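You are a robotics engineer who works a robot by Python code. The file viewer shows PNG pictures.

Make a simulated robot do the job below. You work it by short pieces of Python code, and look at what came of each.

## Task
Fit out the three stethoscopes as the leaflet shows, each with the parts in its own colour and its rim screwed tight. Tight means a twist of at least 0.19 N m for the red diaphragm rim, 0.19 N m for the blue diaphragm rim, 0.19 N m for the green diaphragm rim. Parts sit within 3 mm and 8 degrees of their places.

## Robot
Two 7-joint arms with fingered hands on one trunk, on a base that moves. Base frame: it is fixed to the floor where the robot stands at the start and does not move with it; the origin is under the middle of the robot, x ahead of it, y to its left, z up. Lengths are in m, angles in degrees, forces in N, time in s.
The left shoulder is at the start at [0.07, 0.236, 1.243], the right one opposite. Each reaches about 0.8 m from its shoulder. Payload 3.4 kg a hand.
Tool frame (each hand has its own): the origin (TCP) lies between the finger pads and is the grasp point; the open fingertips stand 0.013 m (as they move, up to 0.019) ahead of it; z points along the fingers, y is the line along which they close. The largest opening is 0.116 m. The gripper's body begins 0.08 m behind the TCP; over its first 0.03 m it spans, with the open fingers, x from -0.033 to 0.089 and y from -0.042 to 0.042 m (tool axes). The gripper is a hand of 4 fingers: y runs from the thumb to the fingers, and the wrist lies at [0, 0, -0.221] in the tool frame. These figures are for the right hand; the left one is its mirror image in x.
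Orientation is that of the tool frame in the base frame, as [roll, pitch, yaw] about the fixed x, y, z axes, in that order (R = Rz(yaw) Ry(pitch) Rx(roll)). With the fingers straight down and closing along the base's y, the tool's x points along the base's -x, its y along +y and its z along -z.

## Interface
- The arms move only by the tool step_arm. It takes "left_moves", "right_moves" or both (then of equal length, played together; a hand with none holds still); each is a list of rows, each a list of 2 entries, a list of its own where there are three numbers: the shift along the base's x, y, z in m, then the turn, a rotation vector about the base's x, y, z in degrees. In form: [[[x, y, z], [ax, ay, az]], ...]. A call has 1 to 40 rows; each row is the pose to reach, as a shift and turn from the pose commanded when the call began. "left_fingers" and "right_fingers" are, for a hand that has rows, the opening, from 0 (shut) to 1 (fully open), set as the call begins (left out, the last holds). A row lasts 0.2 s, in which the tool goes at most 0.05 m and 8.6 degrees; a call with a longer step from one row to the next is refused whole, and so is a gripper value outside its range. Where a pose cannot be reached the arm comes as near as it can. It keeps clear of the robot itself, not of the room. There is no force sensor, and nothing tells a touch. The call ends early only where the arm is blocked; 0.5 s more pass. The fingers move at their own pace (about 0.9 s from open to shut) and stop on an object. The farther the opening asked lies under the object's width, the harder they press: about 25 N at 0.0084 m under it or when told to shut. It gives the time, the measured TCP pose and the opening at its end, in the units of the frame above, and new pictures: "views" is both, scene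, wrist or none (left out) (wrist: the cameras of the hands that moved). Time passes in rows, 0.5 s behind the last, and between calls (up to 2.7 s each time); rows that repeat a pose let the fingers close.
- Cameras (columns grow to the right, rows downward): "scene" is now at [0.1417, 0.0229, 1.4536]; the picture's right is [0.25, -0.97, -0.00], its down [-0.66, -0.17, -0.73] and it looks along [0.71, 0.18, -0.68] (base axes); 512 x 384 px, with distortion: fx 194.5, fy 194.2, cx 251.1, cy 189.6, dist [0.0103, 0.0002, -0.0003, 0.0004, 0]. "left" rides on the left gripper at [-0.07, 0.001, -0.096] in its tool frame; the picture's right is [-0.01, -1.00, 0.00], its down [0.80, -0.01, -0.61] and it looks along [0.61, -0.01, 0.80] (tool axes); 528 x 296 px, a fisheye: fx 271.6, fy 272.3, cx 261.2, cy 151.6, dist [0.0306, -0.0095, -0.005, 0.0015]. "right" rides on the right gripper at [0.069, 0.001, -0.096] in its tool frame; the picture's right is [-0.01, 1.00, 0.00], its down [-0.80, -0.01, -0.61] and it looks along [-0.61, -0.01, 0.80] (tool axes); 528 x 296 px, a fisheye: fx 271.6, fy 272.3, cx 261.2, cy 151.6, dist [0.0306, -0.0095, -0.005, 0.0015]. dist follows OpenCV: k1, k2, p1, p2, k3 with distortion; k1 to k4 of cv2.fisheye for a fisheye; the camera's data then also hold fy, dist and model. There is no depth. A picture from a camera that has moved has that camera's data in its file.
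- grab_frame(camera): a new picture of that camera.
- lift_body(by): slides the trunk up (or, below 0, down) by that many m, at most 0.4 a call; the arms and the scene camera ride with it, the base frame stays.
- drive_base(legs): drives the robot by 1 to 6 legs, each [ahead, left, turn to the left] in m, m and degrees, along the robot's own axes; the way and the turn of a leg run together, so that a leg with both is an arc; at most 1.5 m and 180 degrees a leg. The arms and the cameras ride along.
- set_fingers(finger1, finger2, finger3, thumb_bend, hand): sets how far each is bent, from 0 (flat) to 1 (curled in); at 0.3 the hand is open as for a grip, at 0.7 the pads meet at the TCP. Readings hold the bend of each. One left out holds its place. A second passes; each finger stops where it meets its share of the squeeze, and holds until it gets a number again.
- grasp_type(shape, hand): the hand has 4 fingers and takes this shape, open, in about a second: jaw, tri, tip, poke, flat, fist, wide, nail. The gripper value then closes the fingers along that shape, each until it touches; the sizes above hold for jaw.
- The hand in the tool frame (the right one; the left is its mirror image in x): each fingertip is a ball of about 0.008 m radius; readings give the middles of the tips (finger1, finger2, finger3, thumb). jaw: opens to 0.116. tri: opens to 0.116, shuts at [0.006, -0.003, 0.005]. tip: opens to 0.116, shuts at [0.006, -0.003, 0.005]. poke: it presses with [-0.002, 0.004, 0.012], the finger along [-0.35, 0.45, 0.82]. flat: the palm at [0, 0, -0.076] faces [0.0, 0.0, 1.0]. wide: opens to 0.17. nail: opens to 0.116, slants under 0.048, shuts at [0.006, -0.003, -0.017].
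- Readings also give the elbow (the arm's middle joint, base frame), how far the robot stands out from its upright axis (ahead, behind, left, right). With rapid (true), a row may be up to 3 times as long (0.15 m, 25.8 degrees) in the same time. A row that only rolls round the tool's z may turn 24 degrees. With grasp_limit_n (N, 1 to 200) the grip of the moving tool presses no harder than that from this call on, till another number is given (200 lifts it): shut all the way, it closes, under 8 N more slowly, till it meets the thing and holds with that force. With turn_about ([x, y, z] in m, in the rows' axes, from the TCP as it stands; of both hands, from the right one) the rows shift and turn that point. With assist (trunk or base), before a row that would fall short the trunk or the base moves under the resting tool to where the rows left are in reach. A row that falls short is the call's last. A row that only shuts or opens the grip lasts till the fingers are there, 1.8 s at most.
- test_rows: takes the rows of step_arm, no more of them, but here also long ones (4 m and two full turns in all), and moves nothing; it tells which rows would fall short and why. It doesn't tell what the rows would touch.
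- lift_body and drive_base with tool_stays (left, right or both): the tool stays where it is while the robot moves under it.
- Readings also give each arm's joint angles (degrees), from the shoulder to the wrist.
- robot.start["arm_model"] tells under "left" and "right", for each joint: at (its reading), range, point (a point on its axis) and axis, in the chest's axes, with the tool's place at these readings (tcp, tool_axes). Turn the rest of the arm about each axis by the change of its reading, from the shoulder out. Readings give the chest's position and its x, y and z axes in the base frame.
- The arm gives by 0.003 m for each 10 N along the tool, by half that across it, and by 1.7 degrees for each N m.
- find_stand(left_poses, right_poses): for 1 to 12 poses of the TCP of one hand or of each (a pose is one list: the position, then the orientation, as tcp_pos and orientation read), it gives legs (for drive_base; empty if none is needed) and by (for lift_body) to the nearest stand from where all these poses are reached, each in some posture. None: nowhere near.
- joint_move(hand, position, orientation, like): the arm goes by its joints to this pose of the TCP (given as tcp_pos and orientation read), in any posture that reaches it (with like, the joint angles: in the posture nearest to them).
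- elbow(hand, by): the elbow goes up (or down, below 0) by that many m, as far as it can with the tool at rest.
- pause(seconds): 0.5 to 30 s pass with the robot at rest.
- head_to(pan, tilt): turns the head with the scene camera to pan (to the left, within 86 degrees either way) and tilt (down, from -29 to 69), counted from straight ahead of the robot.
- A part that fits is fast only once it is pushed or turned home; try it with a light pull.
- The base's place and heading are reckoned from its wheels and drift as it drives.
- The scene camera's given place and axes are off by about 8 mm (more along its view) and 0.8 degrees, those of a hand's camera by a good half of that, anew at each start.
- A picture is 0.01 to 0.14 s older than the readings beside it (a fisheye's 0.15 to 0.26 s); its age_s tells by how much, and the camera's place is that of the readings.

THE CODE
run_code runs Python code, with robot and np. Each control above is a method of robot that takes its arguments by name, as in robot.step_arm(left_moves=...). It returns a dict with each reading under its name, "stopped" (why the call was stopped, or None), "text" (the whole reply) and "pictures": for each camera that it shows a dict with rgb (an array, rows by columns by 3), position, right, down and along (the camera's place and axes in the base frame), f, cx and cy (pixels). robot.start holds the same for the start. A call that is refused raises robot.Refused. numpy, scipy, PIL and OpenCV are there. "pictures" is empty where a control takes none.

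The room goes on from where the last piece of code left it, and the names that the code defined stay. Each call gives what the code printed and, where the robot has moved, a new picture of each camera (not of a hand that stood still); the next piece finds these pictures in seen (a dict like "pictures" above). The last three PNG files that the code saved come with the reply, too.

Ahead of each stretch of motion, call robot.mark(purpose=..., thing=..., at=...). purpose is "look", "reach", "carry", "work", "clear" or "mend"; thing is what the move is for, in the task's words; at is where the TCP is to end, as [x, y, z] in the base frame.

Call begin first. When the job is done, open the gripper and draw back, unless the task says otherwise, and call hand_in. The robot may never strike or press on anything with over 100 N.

Request:
begin()

```text
The code runs in /workdir/runs/start0.
time_s: 0.0
left_tcp_pos: [0.5145, 0.1943, 1.1447]
left_orientation: [-180.0, -0.1, 179.9]
left_gripper_width: 0.116
left_shape: jaw
left_bend: [0.3, 0.3, 0.3, 0.3]
left_fingertips: [[-0.0191, 0.0656, 0.0046], [0.0192, 0.066, 0.004], [0.0191, -0.0658, 0.0049], [-0.019, -0.0658, 0.0051]]
left_joint angles: [104.1, 40.6, -87.9, 86.5, -79.9, 101.7, -42.8]
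left_elbow: [0.2885, 0.392, 1.3023]
right_tcp_pos: [0.3739, -0.1703, 1.1369]
right_orientation: [179.9, 0.1, 180.0]
right_gripper_width: 0.1162
right_shape: jaw
right_bend: [0.3, 0.3, 0.3, 0.3]
right_fingertips: [[0.0189, 0.0659, 0.0052], [-0.0185, 0.0658, 0.0048], [-0.0192, -0.0659, 0.0051], [0.0187, -0.0657, 0.0048]]
right_joint angles: [-24.5, 139.9, 41.3, 122.5, -48.8, 71.7, 144.5]
right_elbow: [0.1808, -0.3983, 1.4367]
trunk travel left (down, up): [-0.75, 0.19]
robot x, y, heading: [-0.0036, -0.0018, 0.0]
stands out: [0.61, 0.263, 0.458, 0.472]
chest position: [0.004, 0.0001, 1.2435]
chest axes: [[1.0, 0.0, -0.0027], [0.0, 1.0, 0.0], [0.0027, 0.0, 1.0]]
head pan, tilt: [14.5, 42.8]
at 0 s; pictures: scene, right, left
```

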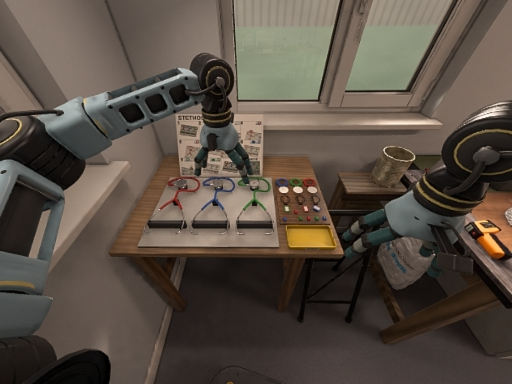

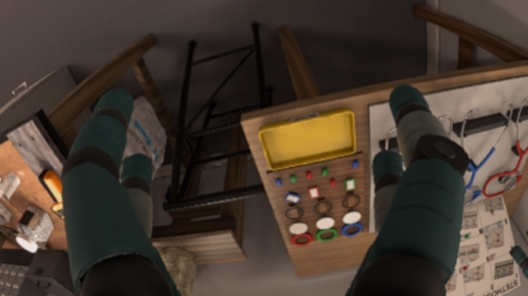

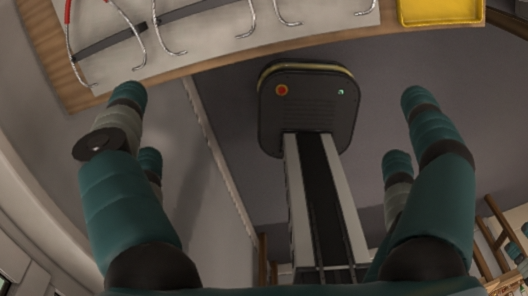

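```python
from PIL import Image
import cv2, json
s=robot.start
print(s.keys())
for k,v in s['pictures'].items():
    print(k,{a:(b if a!='rgb' else b.shape) for a,b in v.items()})
print(json.dumps(s['arm_model'],default=str))
im=Image.fromarray(s['pictures']['scene']['rgb'])
im.crop((100,100,360,270)).resize((1560,1020),Image.BICUBIC).save('a.png')
im=Image.fromarray(s['pictures']['right']['rgb'])
im.crop((230,70,528,296)).resize((1490,1130),Image.BICUBIC).save('b.png')
```

```text
dict_keys(['stopped', 'text', 'time_s', 'left_tcp_pos', 'left_orientation', 'left_gripper_width', 'left_shape', 'left_bend', 'left_fingertips', 'left_joint angles', 'left_elbow', 'right_tcp_pos', 'right_orientation', 'right_gripper_width', 'right_shape', 'right_bend', 'right_fingertips', 'right_joint angles', 'right_elbow', 'trunk travel left (down, up)', 'robot x, y, heading', 'stands out', 'chest position', 'chest axes', 'head pan, tilt', 'pictures', 'arm_model'])
scene {'position': array([0.1417, 0.0229, 1.4536]), 'right': array([ 2.508e-01, -9.680e-01, -6.000e-04]), 'down': array([-0.6595, -0.1704, -0.7322]), 'along': array([ 0.7086,  0.184 , -0.6811]), 'f': 194.5, 'cx': 251.1, 'cy': 189.6, 'fy': 194.2, 'dist': array([ 0.0103,  0.0002, -0.0003,  0.0004,  0.    ]), 'model': 'radial', 'age_s': 0.033, 'rgb': (384, 512, 3)}
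right {'position': array([ 0.3051, -0.1697,  1.2332]), 'right': array([0.0115, 0.9999, 0.0019]), 'down': array([ 0.7944, -0.0102,  0.6074]), 'along': array([ 0.6073, -0.0055, -0.7944]), 'f': 271.6, 'cx': 261.2, 'cy': 151.6, 'fy': 272.3, 'dist': array([ 0.0306, -0.0095, -0.005 ,  0.0015]), 'model': 'fisheye', 'age_s': 0.183, 'rgb': (296, 528, 3)}
left {'position': array([0.5854, 0.1945, 1.2404]), 'right': array([ 8.4e-03, -1.0e+00,  2.0e-04]), 'down': array([-0.7945, -0.0065,  0.6072]), 'along': array([-0.6073, -0.0052, -0.7945]), 'f': 271.6, 'cx': 261.2, 'cy': 151.6, 'fy': 272.3, 'dist': array([ 0.0306, -0.0095, -0.005 ,  0.0015]), 'model': 'fisheye', 'age_s': 0.228, 'rgb': (296, 528, 3)}
{"left": {"at": [104.1, 40.58, -87.92, 86.48, -79.88, 101.71, -42.83], "range": [[-66.0, 170.0], [-23.0, 147.0], [-147.0, 147.0], [2.0, 144.0], [-164.0, 164.0], [-115.0, 115.0], [-172.0, 172.0]], "point": [[0.0667, 0.1691, 0.0003], [0.0667, 0.236, 0.0003], [0.1271, 0.2894, 0.0156], [0.2858, 0.3922, 0.057], [0.3704, 0.3425, 0.0821], [0.5077, 0.1944, 0.1247], [0.5079, 0.1943, 0.0697]], "axis": [[0.0, -1.0, 0.0], [-0.2462, 0.0, 0.9692], [-0.7361, -0.6505, -0.187], [0.269, -0.0276, -0.9628], [-0.6652, 0.7176, -0.2064], [0.733, 0.6802, 0.0028], [-0.0044, 0.0007, 1.0]], "slides": [false, false, false, false, false, false, false], "tcp": [0.5086, 0.1942, -0.0968], "tool_axes": [[-1.0, -0.0005, -0.0044], [-0.0005, 1.0, -0.0007], [0.0044, -0.0007, -1.0]]}, "right": {"at": [-24.46, 139.89, 41.32, 122.53, -48.78, 71.73, 144.46], "range": [[-66.0, 170.0], [-23.0, 147.0], [-147.0, 147.0], [2.0, 144.0], [-164.0, 164.0], [-115.0, 115.0], [-172.0, 172.0]], "point": [[0.0667, -0.1692, 0.0003], [0.0667, -0.2361, 0.0003], [0.0925, -0.289, 0.0574], [0.1774, -0.3979, 0.1931], [0.2523, -0.3307, 0.1812], [0.3669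, -0.1713, 0.1175], [0.3672, -0.1712, 0.0625]], "axis": [[0.0, -1.0, 0.0], [-0.9113, 0.0, 0.4117], [0.3149, -0.6443, 0.697], [-0.4025, 0.5744, 0.7128], [0.5554, 0.7722, -0.3087], [-0.8126, 0.5829, -0.004], [0.0062, 0.0019, -1.0]], "slides": [false, false, false, false, false, false, false], "tcp": [0.3683, -0.1709, -0.1039], "tool_axes": [[-1.0, 0.002, -0.0062], [0.0019, 1.0, 0.0019], [0.0062, 0.0019, -1.0]]}}
at 0 s; pictures: a.png, b.png
```

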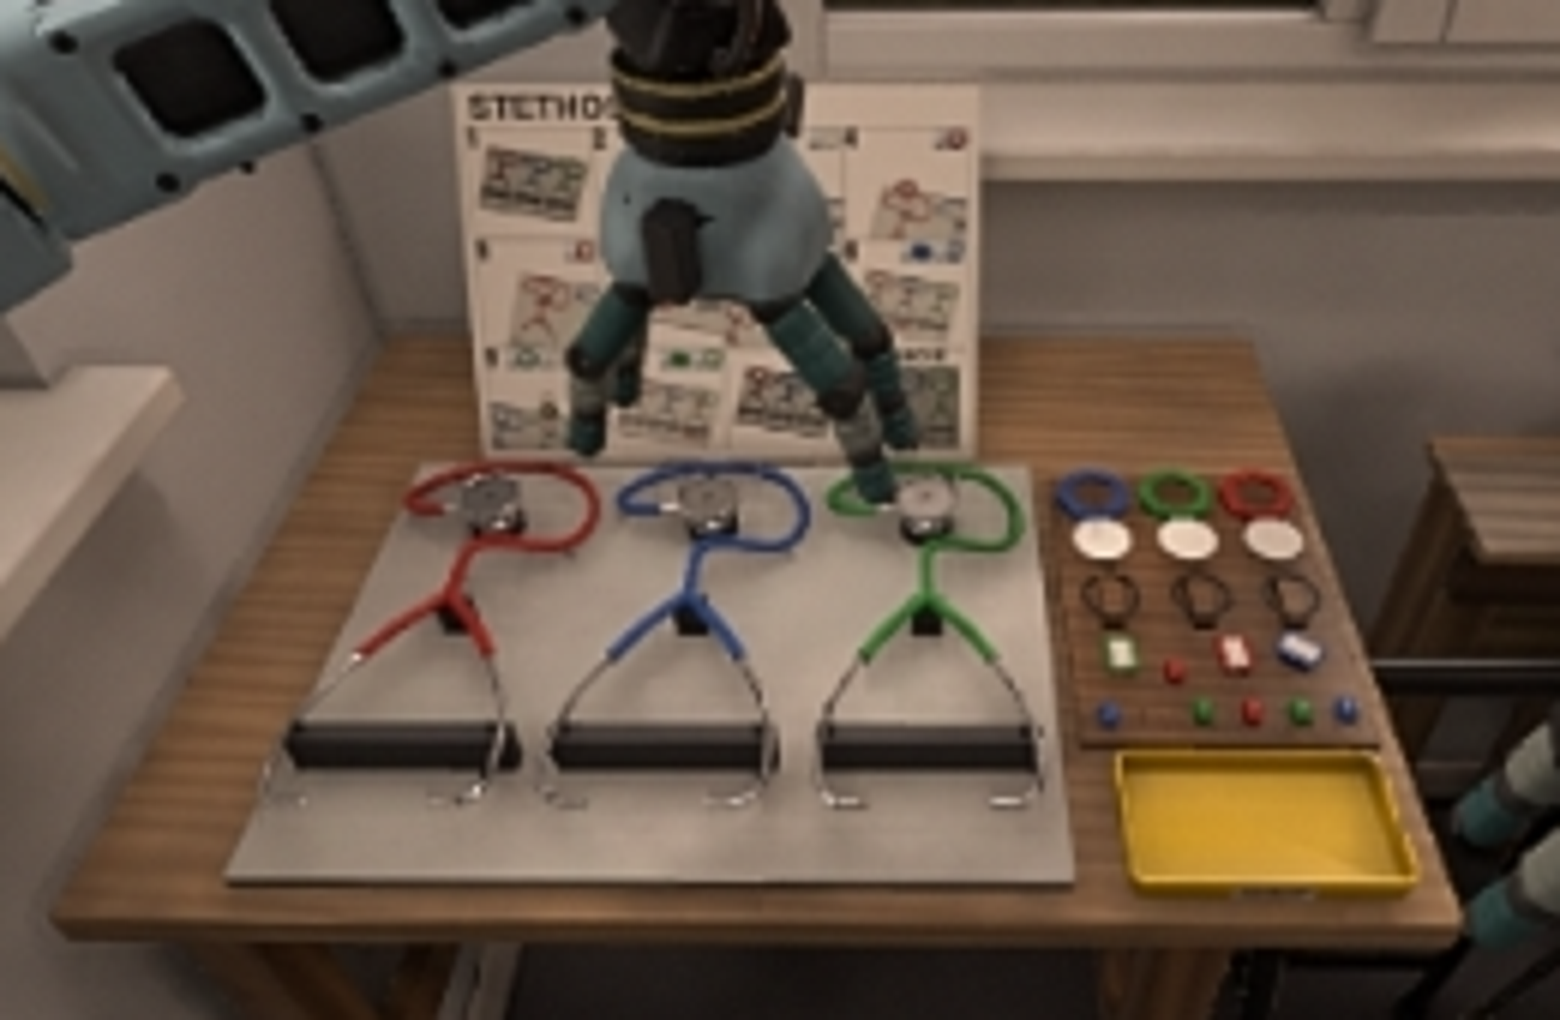

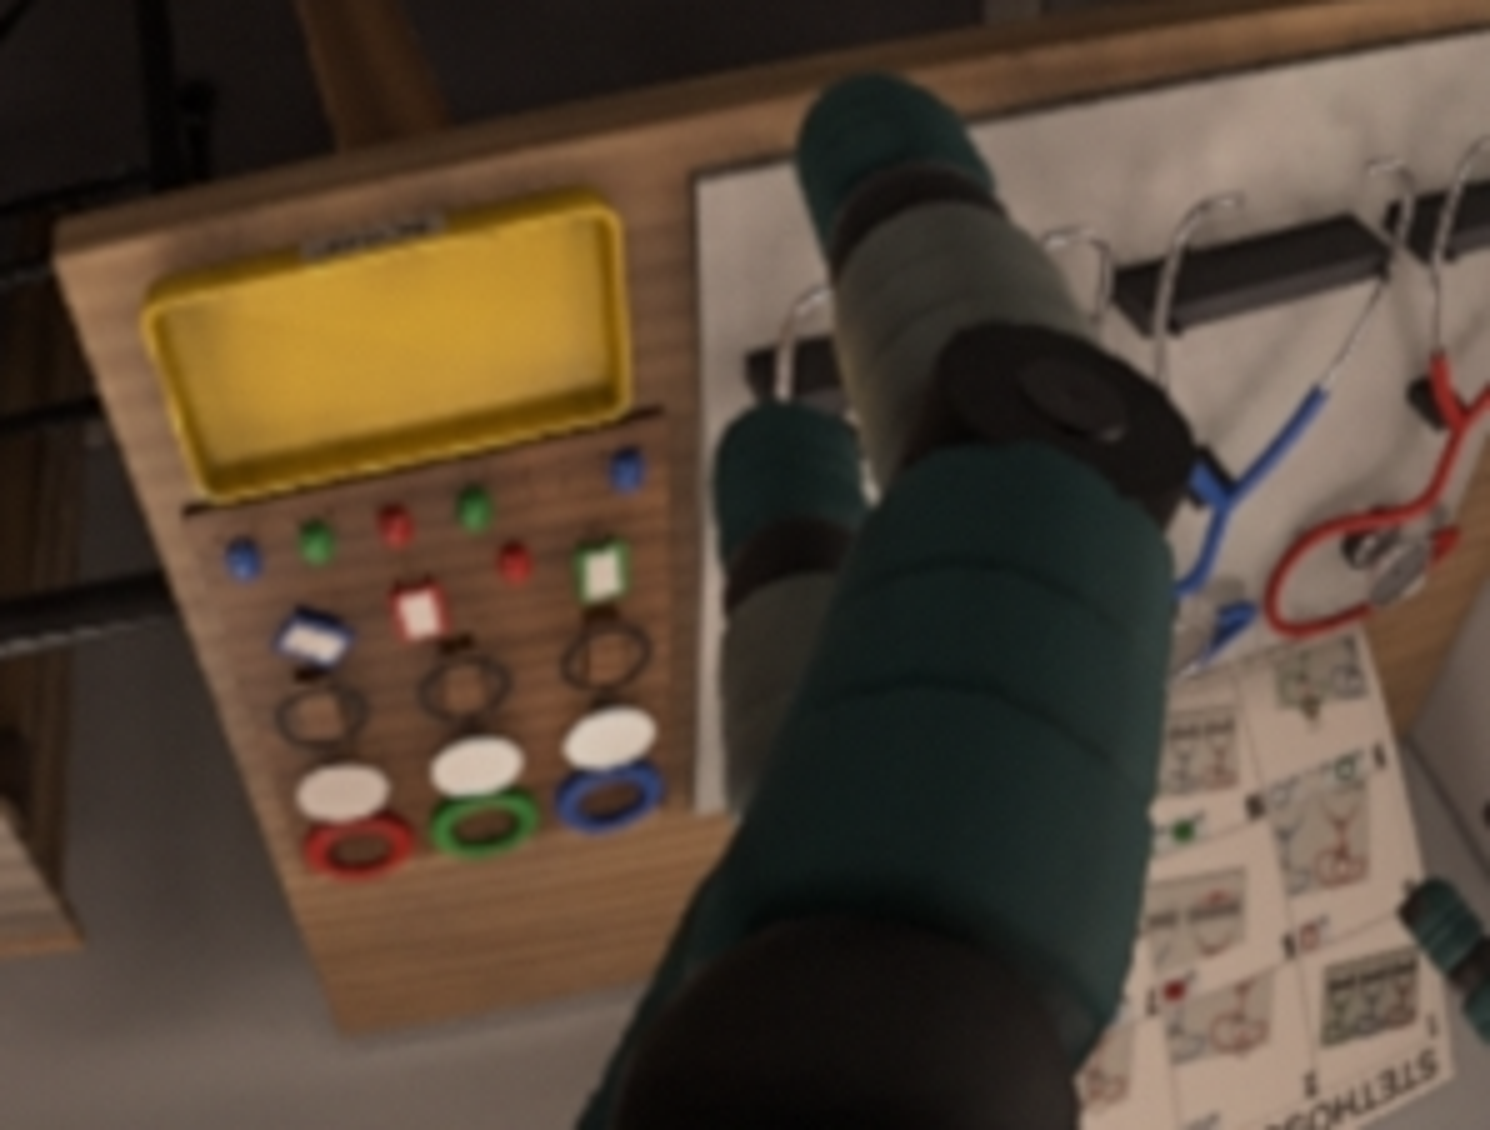

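```python
from scipy.spatial.transform import Rotation as Rot
np.set_printoptions(precision=4,suppress=True,linewidth=150)
def Kof(c): return np.array([[c['f'],0,c['cx']],[0,c.get('fy',c['f']),c['cy']],[0,0,1.]])
def Rof(c):
    R=np.array([c['right'],c['down'],c['along']],float)
    u,_,vt=np.linalg.svd(R); return u@vt
def ray(c,u,v):
    p=np.array([[[u,v]]],float)
    if c['model']=='fisheye': n=cv2.fisheye.undistortPoints(p,Kof(c),np.array(c['dist'],float))
    else: n=cv2.undistortPoints(p,Kof(c),np.array(c['dist'],float))
    d=Rof(c).T@np.array([n[0,0,0],n[0,0,1],1.]); return d/np.linalg.norm(d)
def onz(c,u,v,z):
    d=ray(c,u,v); p=np.array(c['position']); return p+d*(z-p[2])/d[2]
def proj(c,P):
    P=np.atleast_2d(np.array(P,float)); q=(P-np.array(c['position']))@Rof(c).T
    if c['model']=='fisheye':
        r=np.hypot(q[:,0],q[:,1]); th=np.arctan2(r,q[:,2]); k=c['dist']
        td=th*(1+k[0]*th**2+k[1]*th**4+k[2]*th**6+k[3]*th**8); s_=td/np.maximum(r,1e-12)
        return np.stack([c['f']*q[:,0]*s_+c['cx'],c['fy']*q[:,1]*s_+c['cy']],1)
    o,_=cv2.projectPoints(q,np.zeros(3),np.zeros(3),Kof(c),np.array(c['dist'],float)); return o[:,0]
def tri(obs):
    A=np.zeros((3,3));b=np.zeros(3)
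    for c,u,v in obs:
        d=ray(c,u,v);M=np.eye(3)-np.outer(d,d);A+=M;b+=M@np.array(c['position'])
    P=np.linalg.solve(A,b)
    return P,[np.round(proj(c,P)[0]-[u,v],1).tolist() for c,u,v in obs]
S0=s['pictures']['scene'];R0=s['pictures']['right'];L0=s['pictures']['left']
def a(u,v): return (S0,100+(u+.5)/6-.5,100+(v+.5)/6-.5)
def b(u,v): return (R0,230+(u+.5)/5-.5,70+(v+.5)/5-.5)
pts={'tablecornerFR':(a(1460,922),b(57,258)),'matFR':(a(1073,880),b(697,180)),'tipblue1':(a(1107,713),b(627,468)),'tipblue2':(a(1346,709),b(241,559)),
'diaL':(a(1102,539),b(609,737)),'diaR':(a(1274,539),b(343,792)),'rimB':(a(1093,494),b(609,797)),'rimR':(a(1256,494),b(360,845)),'tagG':(a(1121,654),b(602,570)),'tagB':(a(1299,649),b(313,638)),
'yokeRed':(a(450,597),b(1460,420)),'yokeBlue':(a(688,597),b(1228,500)),'chestRed':(a(490,493),b(1400,570)),'tableBR':(a(1250,340),b(345,1037)),'leafBL':(a(483,452),b(1365,632))}
for k,v in pts.items(): print(k,*tri(v))
```

```text
tablecornerFR [ 0.5686 -0.2085  0.8024] [[0.2, 1.3], [0.5, 2.4]]
matFR [0.5231 0.021  0.8254] [[-0.0, 1.5], [0.5, 2.9]]
tipblue1 [0.6547 0.0188 0.826 ] [[-0.2, 1.2], [-0.0, 2.3]]
tipblue2 [ 0.7057 -0.1388  0.8196] [[-0.3, 0.9], [-0.2, 1.8]]
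diaL [0.8222 0.0459 0.8311] [[-0.4, 0.8], [-0.3, 1.7]]
diaR [ 0.8595 -0.0839  0.8286] [[-0.4, 0.7], [-0.4, 1.4]]
rimB [0.8803 0.0607 0.8259] [[-0.4, 0.8], [-0.4, 1.6]]
rimR [ 0.9201 -0.0689  0.8207] [[-0.5, 0.8], [-0.5, 1.5]]
tagG [0.7054 0.0165 0.8322] [[-0.3, 0.9], [-0.2, 1.9]]
tagB [ 0.7503 -0.1059  0.8241] [[-0.3, 0.8], [-0.3, 1.6]]
yokeRed [0.6064 0.4745 0.8679] [[-0.3, 1.4], [0.0, 2.4]]
yokeBlue [0.6475 0.3141 0.8694] [[-0.3, 1.2], [-0.0, 2.3]]
chestRed [0.7119 0.5034 0.8677] [[-0.4, 1.5], [-0.1, 2.7]]
tableBR [ 1.1617 -0.0542  0.816 ] [[-0.4, 0.6], [-0.5, 1.0]]
leafBL [0.795  0.5646 0.8351] [[-0.3, 0.8], [-0.1, 1.4]]
at 0 s; pictures: none, as the robot has not moved
```

```python
th=np.radians(14.5)
def T(P): P=np.array(P); return np.array([P[0]*np.cos(th)+P[1]*np.sin(th),-P[0]*np.sin(th)+P[1]*np.cos(th),P[2]])
for k,v in pts.items(): print(k,T(tri(v)[0]))
for k,(u,v) in dict(FL=(52,915),FR=(1460,922),BR=(1250,340),BL=(385,342),matFL=(228,880),matFR=(1073,880),matBR=(1030,466),matBL=(420,465),leafBL=(483,455),leafBR=(975,455)).items():
    print(k,T(onz(*a(u,v),0.815)))
# floor things
for k,(u,v) in dict(legL=(183,308),legR=(283,309),stoolL=(301,321),wallfloor=(160,370),wallfloor2=(183,290),basefront=(230,367)).items(): print(k,T(onz(S0,u,v,0)), T(onz(S0,u,v,0.25)))
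for z in (0.2,0.3):
  for k,(u,v) in dict(bf=(305,62),bl=(259,90),br=(358,100),bb=(280,158),colL=(282,133),colR=(330,133)).items(): print(z,k,onz(L0,u,v,z))
Image.fromarray(S0['rgb']).resize((1536,1152),Image.BICUBIC).save('a.png')
Image.fromarray(L0['rgb']).resize((1584,888),Image.BICUBIC).save('b.png')
```

```text
tablecornerFR [ 0.4983 -0.3442  0.8024]
matFR [ 0.5117 -0.1106  0.8254]
tipblue1 [ 0.6385 -0.1457  0.826 ]
tipblue2 [ 0.6485 -0.3111  0.8196]
diaL [ 0.8075 -0.1614  0.8311]
diaR [ 0.8111 -0.2965  0.8286]
rimB [ 0.8674 -0.1617  0.8259]
rimR [ 0.8736 -0.2971  0.8207]
tagG [ 0.6871 -0.1606  0.8322]
tagB [ 0.6999 -0.2904  0.8241]
yokeRed [0.7059 0.3075 0.8679]
yokeBlue [0.7055 0.142  0.8694]
chestRed [0.8153 0.3092 0.8677]
tableBR [ 1.1111 -0.3433  0.816 ]
leafBL [0.911  0.3475 0.8351]
FL [0.5015 0.497  0.815 ]
FR [ 0.4966 -0.339   0.815 ]
BR [ 1.1185 -0.3476  0.815 ]
BL [1.1151 0.5017 0.815 ]
matFL [0.5244 0.4029 0.815 ]
matFR [ 0.5239 -0.1129  0.815 ]
matBR [ 0.9232 -0.1168  0.815 ]
matBL [0.9246 0.4091 0.815 ]
leafBL [0.9384 0.3586 0.815 ]
leafBR [ 0.9384 -0.07    0.815 ]
legL [0.5543 0.4382 0.    ] [0.4835 0.3606 0.25  ]
legR [ 0.5482 -0.2223  0.    ] [ 0.4785 -0.1863  0.25  ]
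stoolL [ 0.4817 -0.328   0.    ] [ 0.4234 -0.2739  0.25  ]
wallfloor [0.2561 0.4857 0.    ] [0.2366 0.3999 0.25  ]
wallfloor2 [0.6662 0.4673 0.    ] [0.5762 0.3846 0.25  ]
basefront [0.2669 0.1043 0.    ] [0.2456 0.0841 0.25  ]
0.2 bf [0.2397 0.0169 0.2   ]
0.2 bl [0.1123 0.1995 0.2   ]
0.2 br [ 0.079  -0.2363  0.2   ]
0.2 bb [-0.2485  0.0949  0.2   ]
0.2 colL [-0.1017  0.093   0.2   ]
0.2 colR [-0.098  -0.1331  0.2   ]
0.3 bf [0.2729 0.034  0.3   ]
0.3 bl [0.1578 0.199  0.3   ]
0.3 br [ 0.1277 -0.1949  0.3   ]
0.3 bb [-0.1684  0.1044  0.3   ]
0.3 colL [-0.0356  0.1027  0.3   ]
0.3 colR [-0.0323 -0.1016  0.3   ]
at 0 s; pictures: a.png, b.png
```

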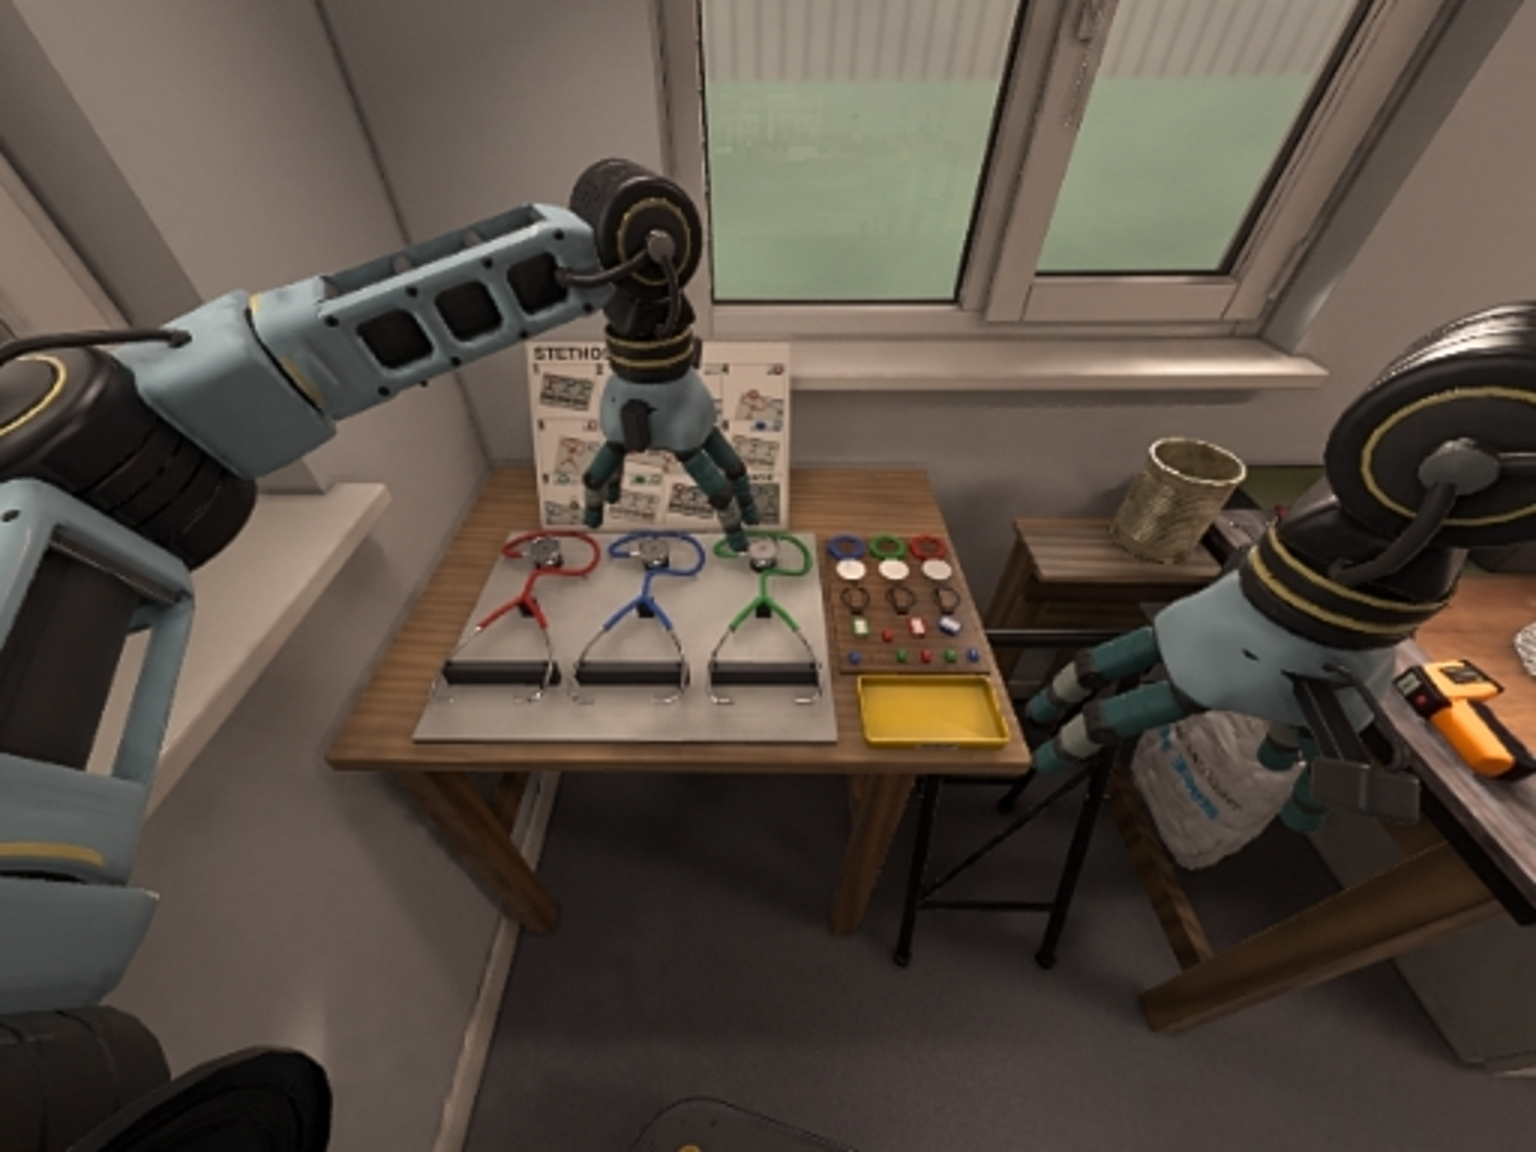

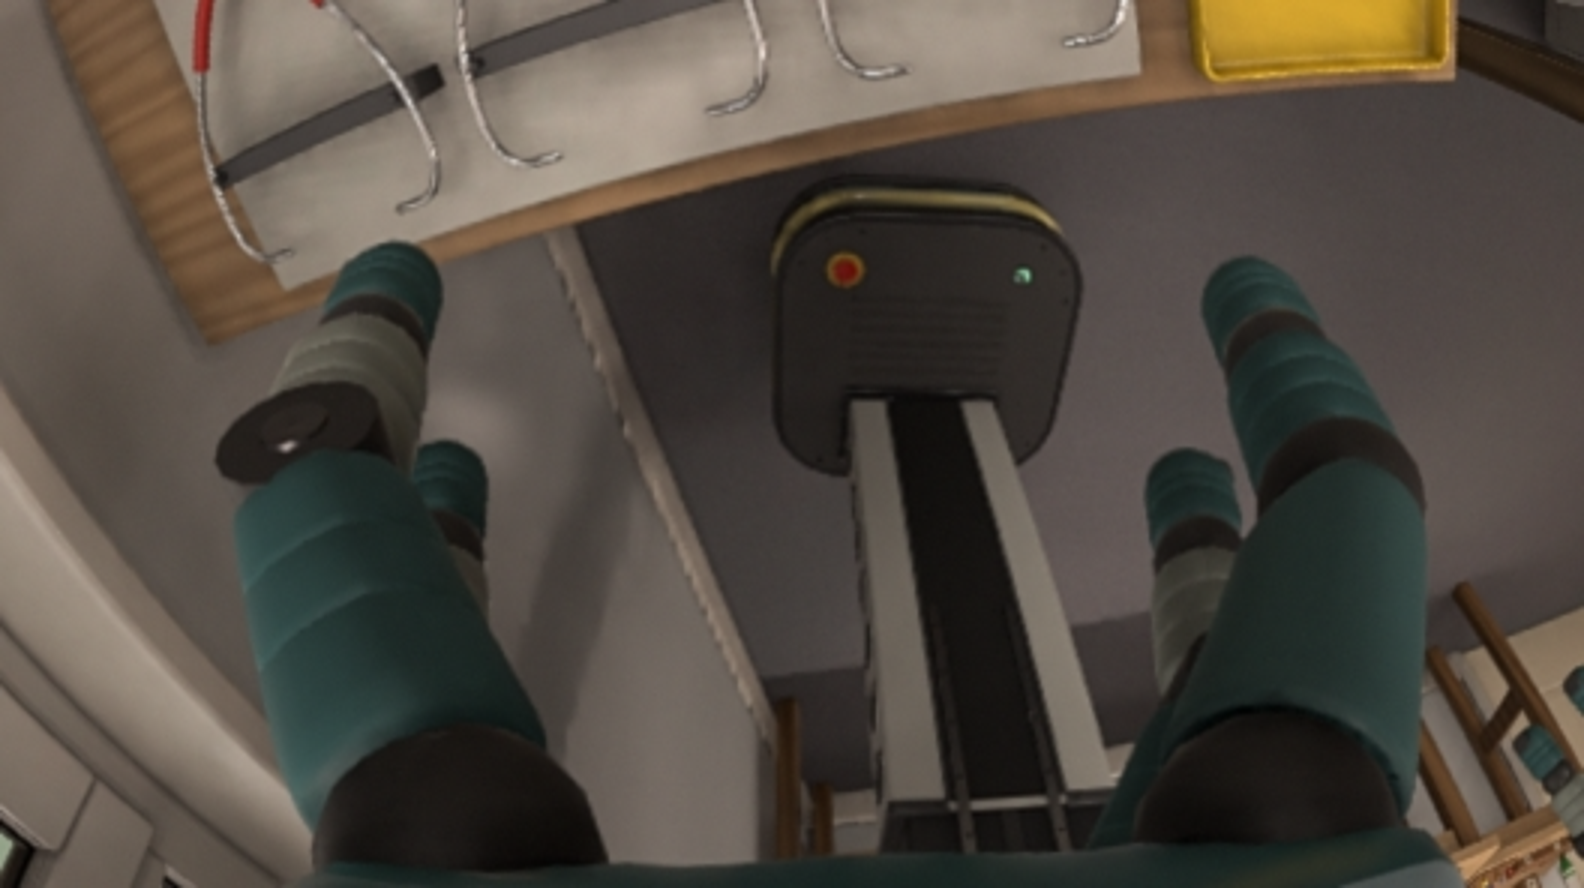

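```python
for (u,v) in [(580,228),(680,470),(768,690)]: print('skirting',T(onz(L0,u/3,v/3,0)))
for (u,v) in [(560,780),(520,930),(465,1145)]: print('skirting S',T(onz(S0,u/3,v/3,0)))
for (u,v) in [(555,930),(530,933),(835,932),(852,932),(900,962),(1045,965),(1155,1030)]: print('legs',T(onz(S0,u/3,v/3,0)))
for z in (0.95,1.0,1.05):
  print(z,[T(onz(S0,u/3,v/3,z)) for u,v in [(382,485),(325,487),(160,755)]])
AM=s['arm_model']
def fk(side,q,full=False):
    m=AM[side]; M=np.eye(4); P=[]
    for i in range(7):
        ax=np.array(m['axis'][i]);ax=ax/np.linalg.norm(ax);p=np.array(m['point'][i])
        P.append((M@np.r_[p,1])[:3])
        R=Rot.from_rotvec(ax*np.radians(q[i]-m['at'][i])).as_matrix()
        Ti=np.eye(4);Ti[:3,:3]=R;Ti[:3,3]=p-R@p; M=M@Ti
    p=(M@np.r_[m['tcp'],1])[:3]; R=M[:3,:3]@np.array(m['tool_axes']).T
    return (p,R,np.array(P)) if full else (p,R)
for sd in ('left','right'):
    p,R,P=fk(sd,s[sd+'_joint angles'],True); print(p,R,P, np.linalg.norm(P[3]-P[1]),np.linalg.norm(P[5]-P[3]))
r=robot.test_rows(right_moves=[[[0.2,0.1,0],[0,-30,0]]]); print(r)
```

```text
skirting [ 0.229   0.4818 -0.    ]
skirting [-0.2915  0.4766  0.    ]
skirting [-1.0223  0.4913  0.    ]
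skirting S [0.8891 0.4961 0.    ]
skirting S [0.5429 0.4986 0.    ]
skirting S [0.2114 0.4963 0.    ]
legs [0.5426 0.4221 0.    ]
legs [0.537  0.4751 0.    ]
legs [ 0.5386 -0.1905  0.    ]
legs [ 0.5386 -0.2276  0.    ]
legs [ 0.4835 -0.322   0.    ]
legs [ 0.4796 -0.6254 -0.    ]
legs [ 0.3736 -0.8003  0.    ]
0.95 [array([0.8681, 0.5417, 0.95  ]), array([0.8627, 0.6231, 0.95  ]), array([0.4278, 0.5427, 0.95  ])]
1.0 [array([0.7961, 0.4866, 1.    ]), array([0.7912, 0.5599, 1.    ]), array([0.3995, 0.4875, 1.    ])]
1.05 [array([0.7241, 0.4315, 1.05  ]), array([0.7197, 0.4967, 1.05  ]), array([0.3712, 0.4323, 1.05  ])]
[ 0.5087  0.1943 -0.0967] [[-1.     -0.001   0.005 ]
 [-0.001   1.     -0.0008]
 [-0.005  -0.0008 -1.    ]] [[0.0667 0.1691 0.0003]
 [0.0667 0.236  0.0003]
 [0.1271 0.2894 0.0156]
 [0.2857 0.3923 0.057 ]
 [0.3703 0.3426 0.0821]
 [0.5076 0.1945 0.1248]
 [0.5078 0.1944 0.0698]] 0.27498752547075744 0.30487331799694534
[ 0.3685 -0.1709 -0.1041] [[-1.      0.003   0.0062]
 [ 0.0031  1.      0.0021]
 [-0.0062  0.0021 -1.    ]] [[ 0.0667 -0.1692  0.0003]
 [ 0.0667 -0.2361  0.0003]
 [ 0.0925 -0.289   0.0574]
 [ 0.1776 -0.3979  0.193 ]
 [ 0.2525 -0.3307  0.1811]
 [ 0.3671 -0.1714  0.1173]
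 [ 0.3674 -0.1713  0.0623]] 0.27496467294507565 0.3049150197844291
{'stopped': None, 'text': 'right hand would fall short: row 1 (row 1: joint 1, 2 at its end (1 is at the shoulder); short by 0.049 m and 6.0 degrees; another posture of the arm reaches the last pose; with assist the robot looks for a place from which the rows are in reach)\nright fingertips at the last pose, as now bent (base frame): [[0.559, -0.005, 1.124], [0.592, -0.005, 1.143], [0.592, -0.137, 1.143], [0.559, -0.137, 1.124]]', 'right hand would fall short': 'row 1 (row 1: joint 1, 2 at its end (1 is at the shoulder); short by 0.049 m and 6.0 degrees; another posture of the arm reaches the last pose; with assist the robot looks for a place from which the rows are in reach)', 'right fingertips at the last pose, as now bent (base frame)': [[0.559, -0.005, 1.124], [0.592, -0.005, 1.143], [0.592, -0.137, 1.143], [0.559, -0.137, 1.124]], 'pictures': {}}
at 0 s; pictures: scene
```

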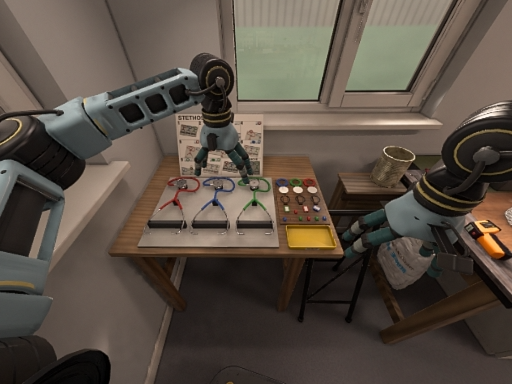

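```python
def B(P): P=np.array(P,float); return np.array([P[0]*np.cos(th)-P[1]*np.sin(th),P[0]*np.sin(th)+P[1]*np.cos(th),P[2]])
last=s
def leg_to(u,v,hd):
    x,y,h=last['robot x, y, heading']; g=B([u,v,0])[:2]-[x,y]; h_=np.radians(h)
    g=np.array([[np.cos(h_),np.sin(h_)],[-np.sin(h_),np.cos(h_)]])@g
    t=np.radians(hd-h)
    M=np.eye(2) if abs(t)<1e-6 else np.array([[np.sin(t)/t,-(1-np.cos(t))/t],[(1-np.cos(t))/t,np.sin(t)/t]])
    al=np.linalg.solve(M,g); return [float(al[0]),float(al[1]),float(hd-h)]
lg=leg_to(0.26,0.0,14.5);print(lg)
robot.mark(purpose="reach",thing="stethoscopes and leaflet on the table",at=B([0.775,0.194,1.145]).tolist())
last=robot.drive_base(legs=[lg]);print(last['text'])
last=robot.head_to(pan=0,tilt=52);print(last['text'])
S1=last['pictures']['scene']
Image.fromarray(S1['rgb']).resize((1536,1152),Image.BICUBIC).save('a.png')
```

```text
[0.26241938842014884, 0.03423430832311836, 14.5]
time_s: 2.3
left_tcp_pos: [0.7002, 0.3832, 1.1454]
left_orientation: [-179.9, 0.1, -165.5]
left_gripper_width: 0.116
left_shape: jaw
left_bend: [0.3, 0.3, 0.3, 0.3]
left_fingertips: [[-0.0191, 0.0656, 0.0046], [0.0192, 0.066, 0.004], [0.0191, -0.0658, 0.0049], [-0.019, -0.0658, 0.0051]]
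left_joint angles: [104.1, 40.6, -87.9, 86.5, -79.8, 101.8, -42.8]
left_elbow: [0.4329, 0.5184, 1.3003]
right_tcp_pos: [0.6542, -0.0042, 1.139]
right_orientation: [179.9, 0.2, -165.5]
right_gripper_width: 0.1162
right_shape: jaw
right_bend: [0.3, 0.3, 0.3, 0.3]
right_fingertips: [[0.0189, 0.0659, 0.0052], [-0.0185, 0.0658, 0.0048], [-0.0192, -0.0659, 0.0051], [0.0187, -0.0657, 0.0048]]
right_joint angles: [-24.4, 139.8, 41.3, 122.6, -48.7, 71.8, 144.5]
right_elbow: [0.5248, -0.2718, 1.4357]
trunk travel left (down, up): [-0.75, 0.19]
robot x, y, heading: [0.2485, 0.066, 14.7]
stands out: [0.608, 0.263, 0.458, 0.473]
chest position: [0.2533, 0.0665, 1.2428]
chest axes: [[0.9682, 0.2502, -0.0012], [-0.2502, 0.9682, 0.0002], [0.0013, 0.0001, 1.0]]
head pan, tilt: [14.5, 42.8]
time_s: 3.5
left_tcp_pos: [0.701, 0.3846, 1.145]
left_orientation: [-179.9, 0.0, -165.5]
left_gripper_width: 0.116
left_shape: jaw
left_bend: [0.3, 0.3, 0.3, 0.3]
left_fingertips: [[-0.0191, 0.0656, 0.0046], [0.0192, 0.066, 0.004], [0.0191, -0.0658, 0.0049], [-0.019, -0.0658, 0.0051]]
left_joint angles: [104.1, 40.5, -87.9, 86.4, -79.8, 101.8, -42.8]
left_elbow: [0.4329, 0.5184, 1.3003]
right_tcp_pos: [0.6572, -0.0049, 1.1381]
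right_orientation: [179.9, 0.1, -165.5]
right_gripper_width: 0.1162
right_shape: jaw
right_bend: [0.3, 0.3, 0.3, 0.3]
right_fingertips: [[0.0189, 0.0659, 0.0052], [-0.0185, 0.0658, 0.0048], [-0.0192, -0.0659, 0.0051], [0.0187, -0.0657, 0.0048]]
right_joint angles: [-24.5, 139.9, 41.3, 122.5, -48.7, 71.8, 144.4]
right_elbow: [0.5248, -0.2718, 1.4357]
trunk travel left (down, up): [-0.75, 0.19]
robot x, y, heading: [0.2485, 0.066, 14.7]
stands out: [0.61, 0.263, 0.458, 0.472]
chest position: [0.2556, 0.0685, 1.2438]
chest axes: [[0.9682, 0.2502, -0.0026], [-0.2502, 0.9682, -0.0001], [0.0025, 0.0007, 1.0]]
head pan, tilt: [0.0, 52.0]
at 3 s; pictures: scene, right, left, a.png
```

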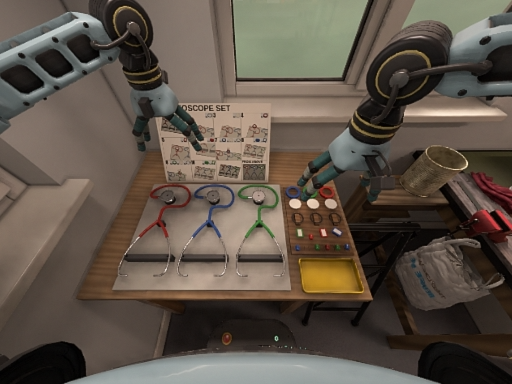

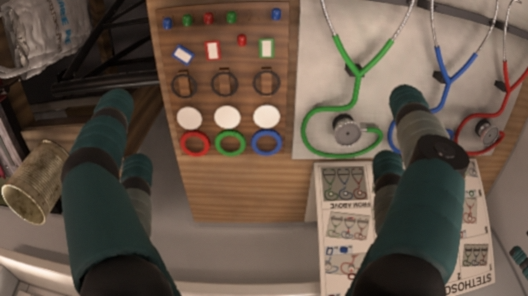

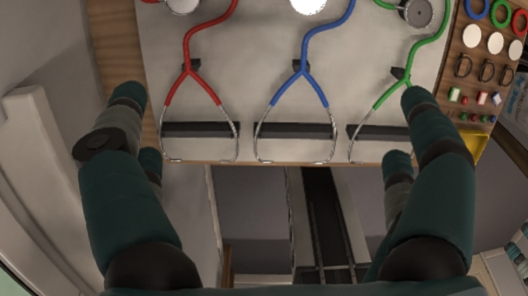

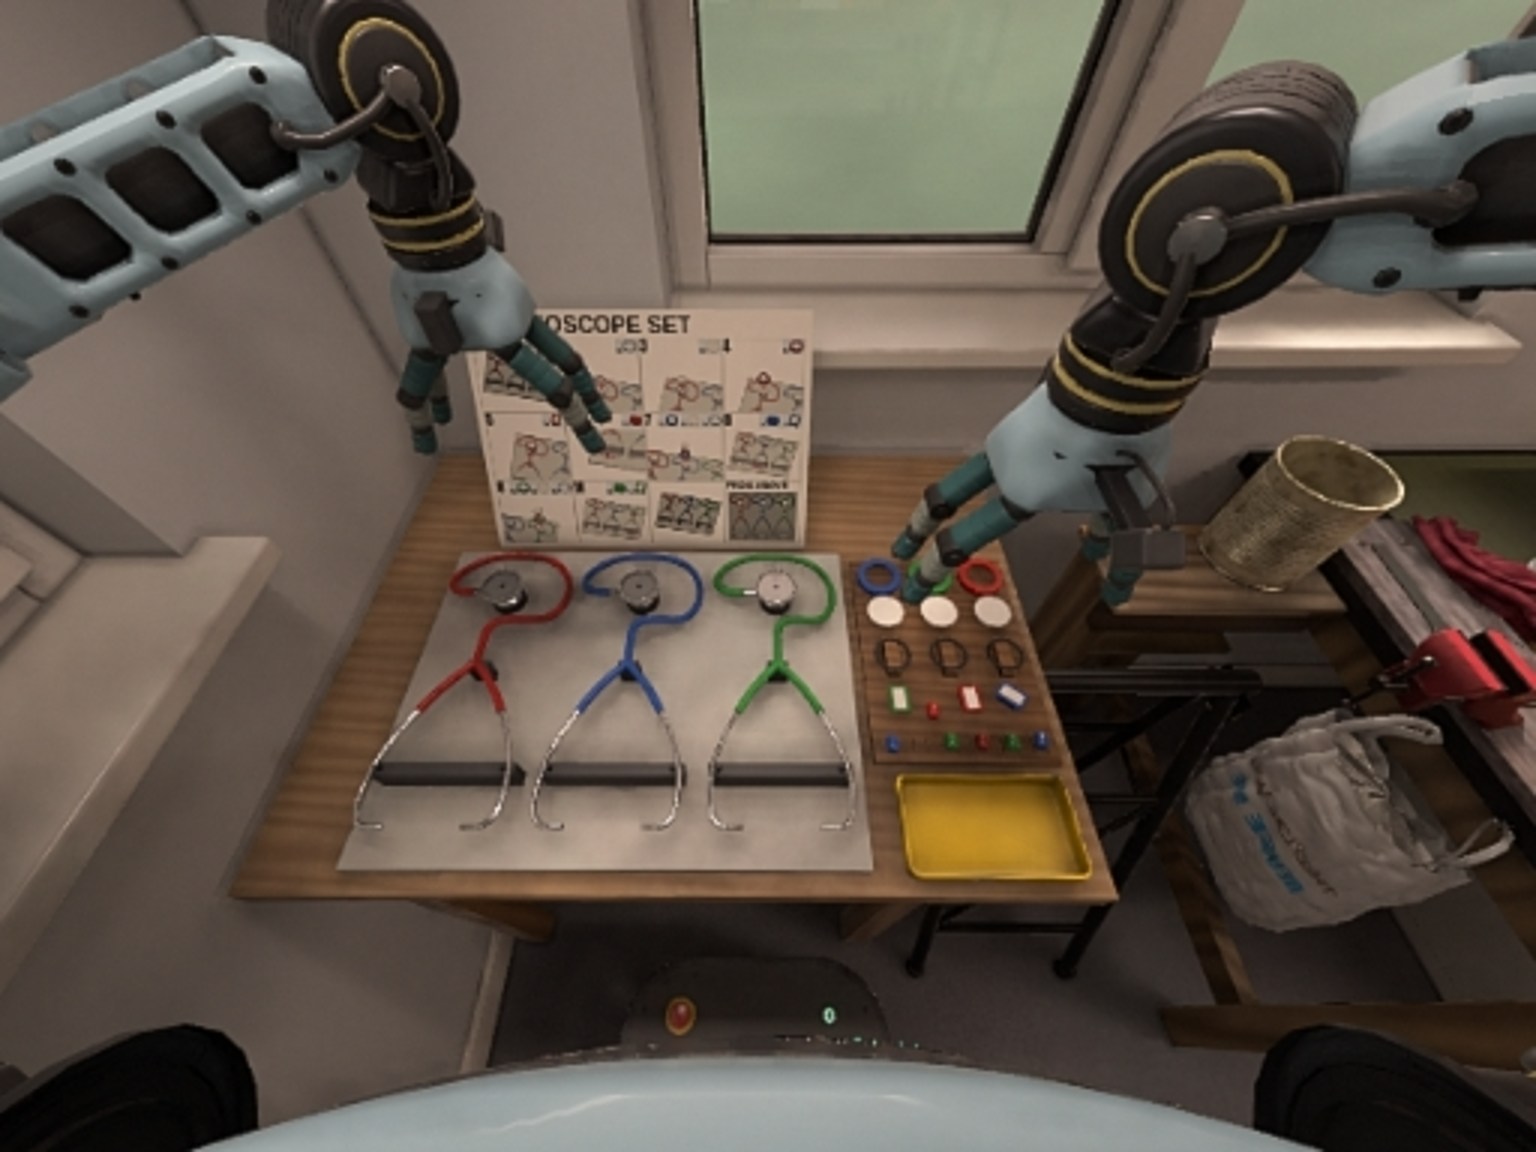

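```python
import time
def grab(cam,n=4):
    acc=None
    for i in range(n):
        r=robot.grab_frame(camera=cam); c=r['pictures'][cam]
        acc=c['rgb'].astype(float) if acc is None else acc+c['rgb']
    c=dict(c); c['rgb']=(acc/n+.5).astype(np.uint8); c['rgbf']=acc/n; return c
def crop(c,box,k,name,rot=False,gain=1.0):
    im=Image.fromarray(np.clip(c['rgb']*gain,0,255).astype(np.uint8)).crop(box); im=im.resize((im.width*k,im.height*k),Image.LANCZOS)
    if rot: im=im.rotate(180)
    im.save(name)
t0=time.time()
S1=grab('scene',6);R1=grab('right',6);L1=grab('left',6)
print(time.time()-t0)
r=robot.grab_frame(camera='scene');print(r['text'])
crop(S1,(150,95,280,190),11,'a.png')
crop(R1,(150,0,420,170),6,'b.png',gain=1.3)
crop(L1,(130,0,528,180),4,'c.png',gain=1.3)
```

```text
7.215039014816284
taken
at 3 s; pictures: a.png, b.png, c.png
```

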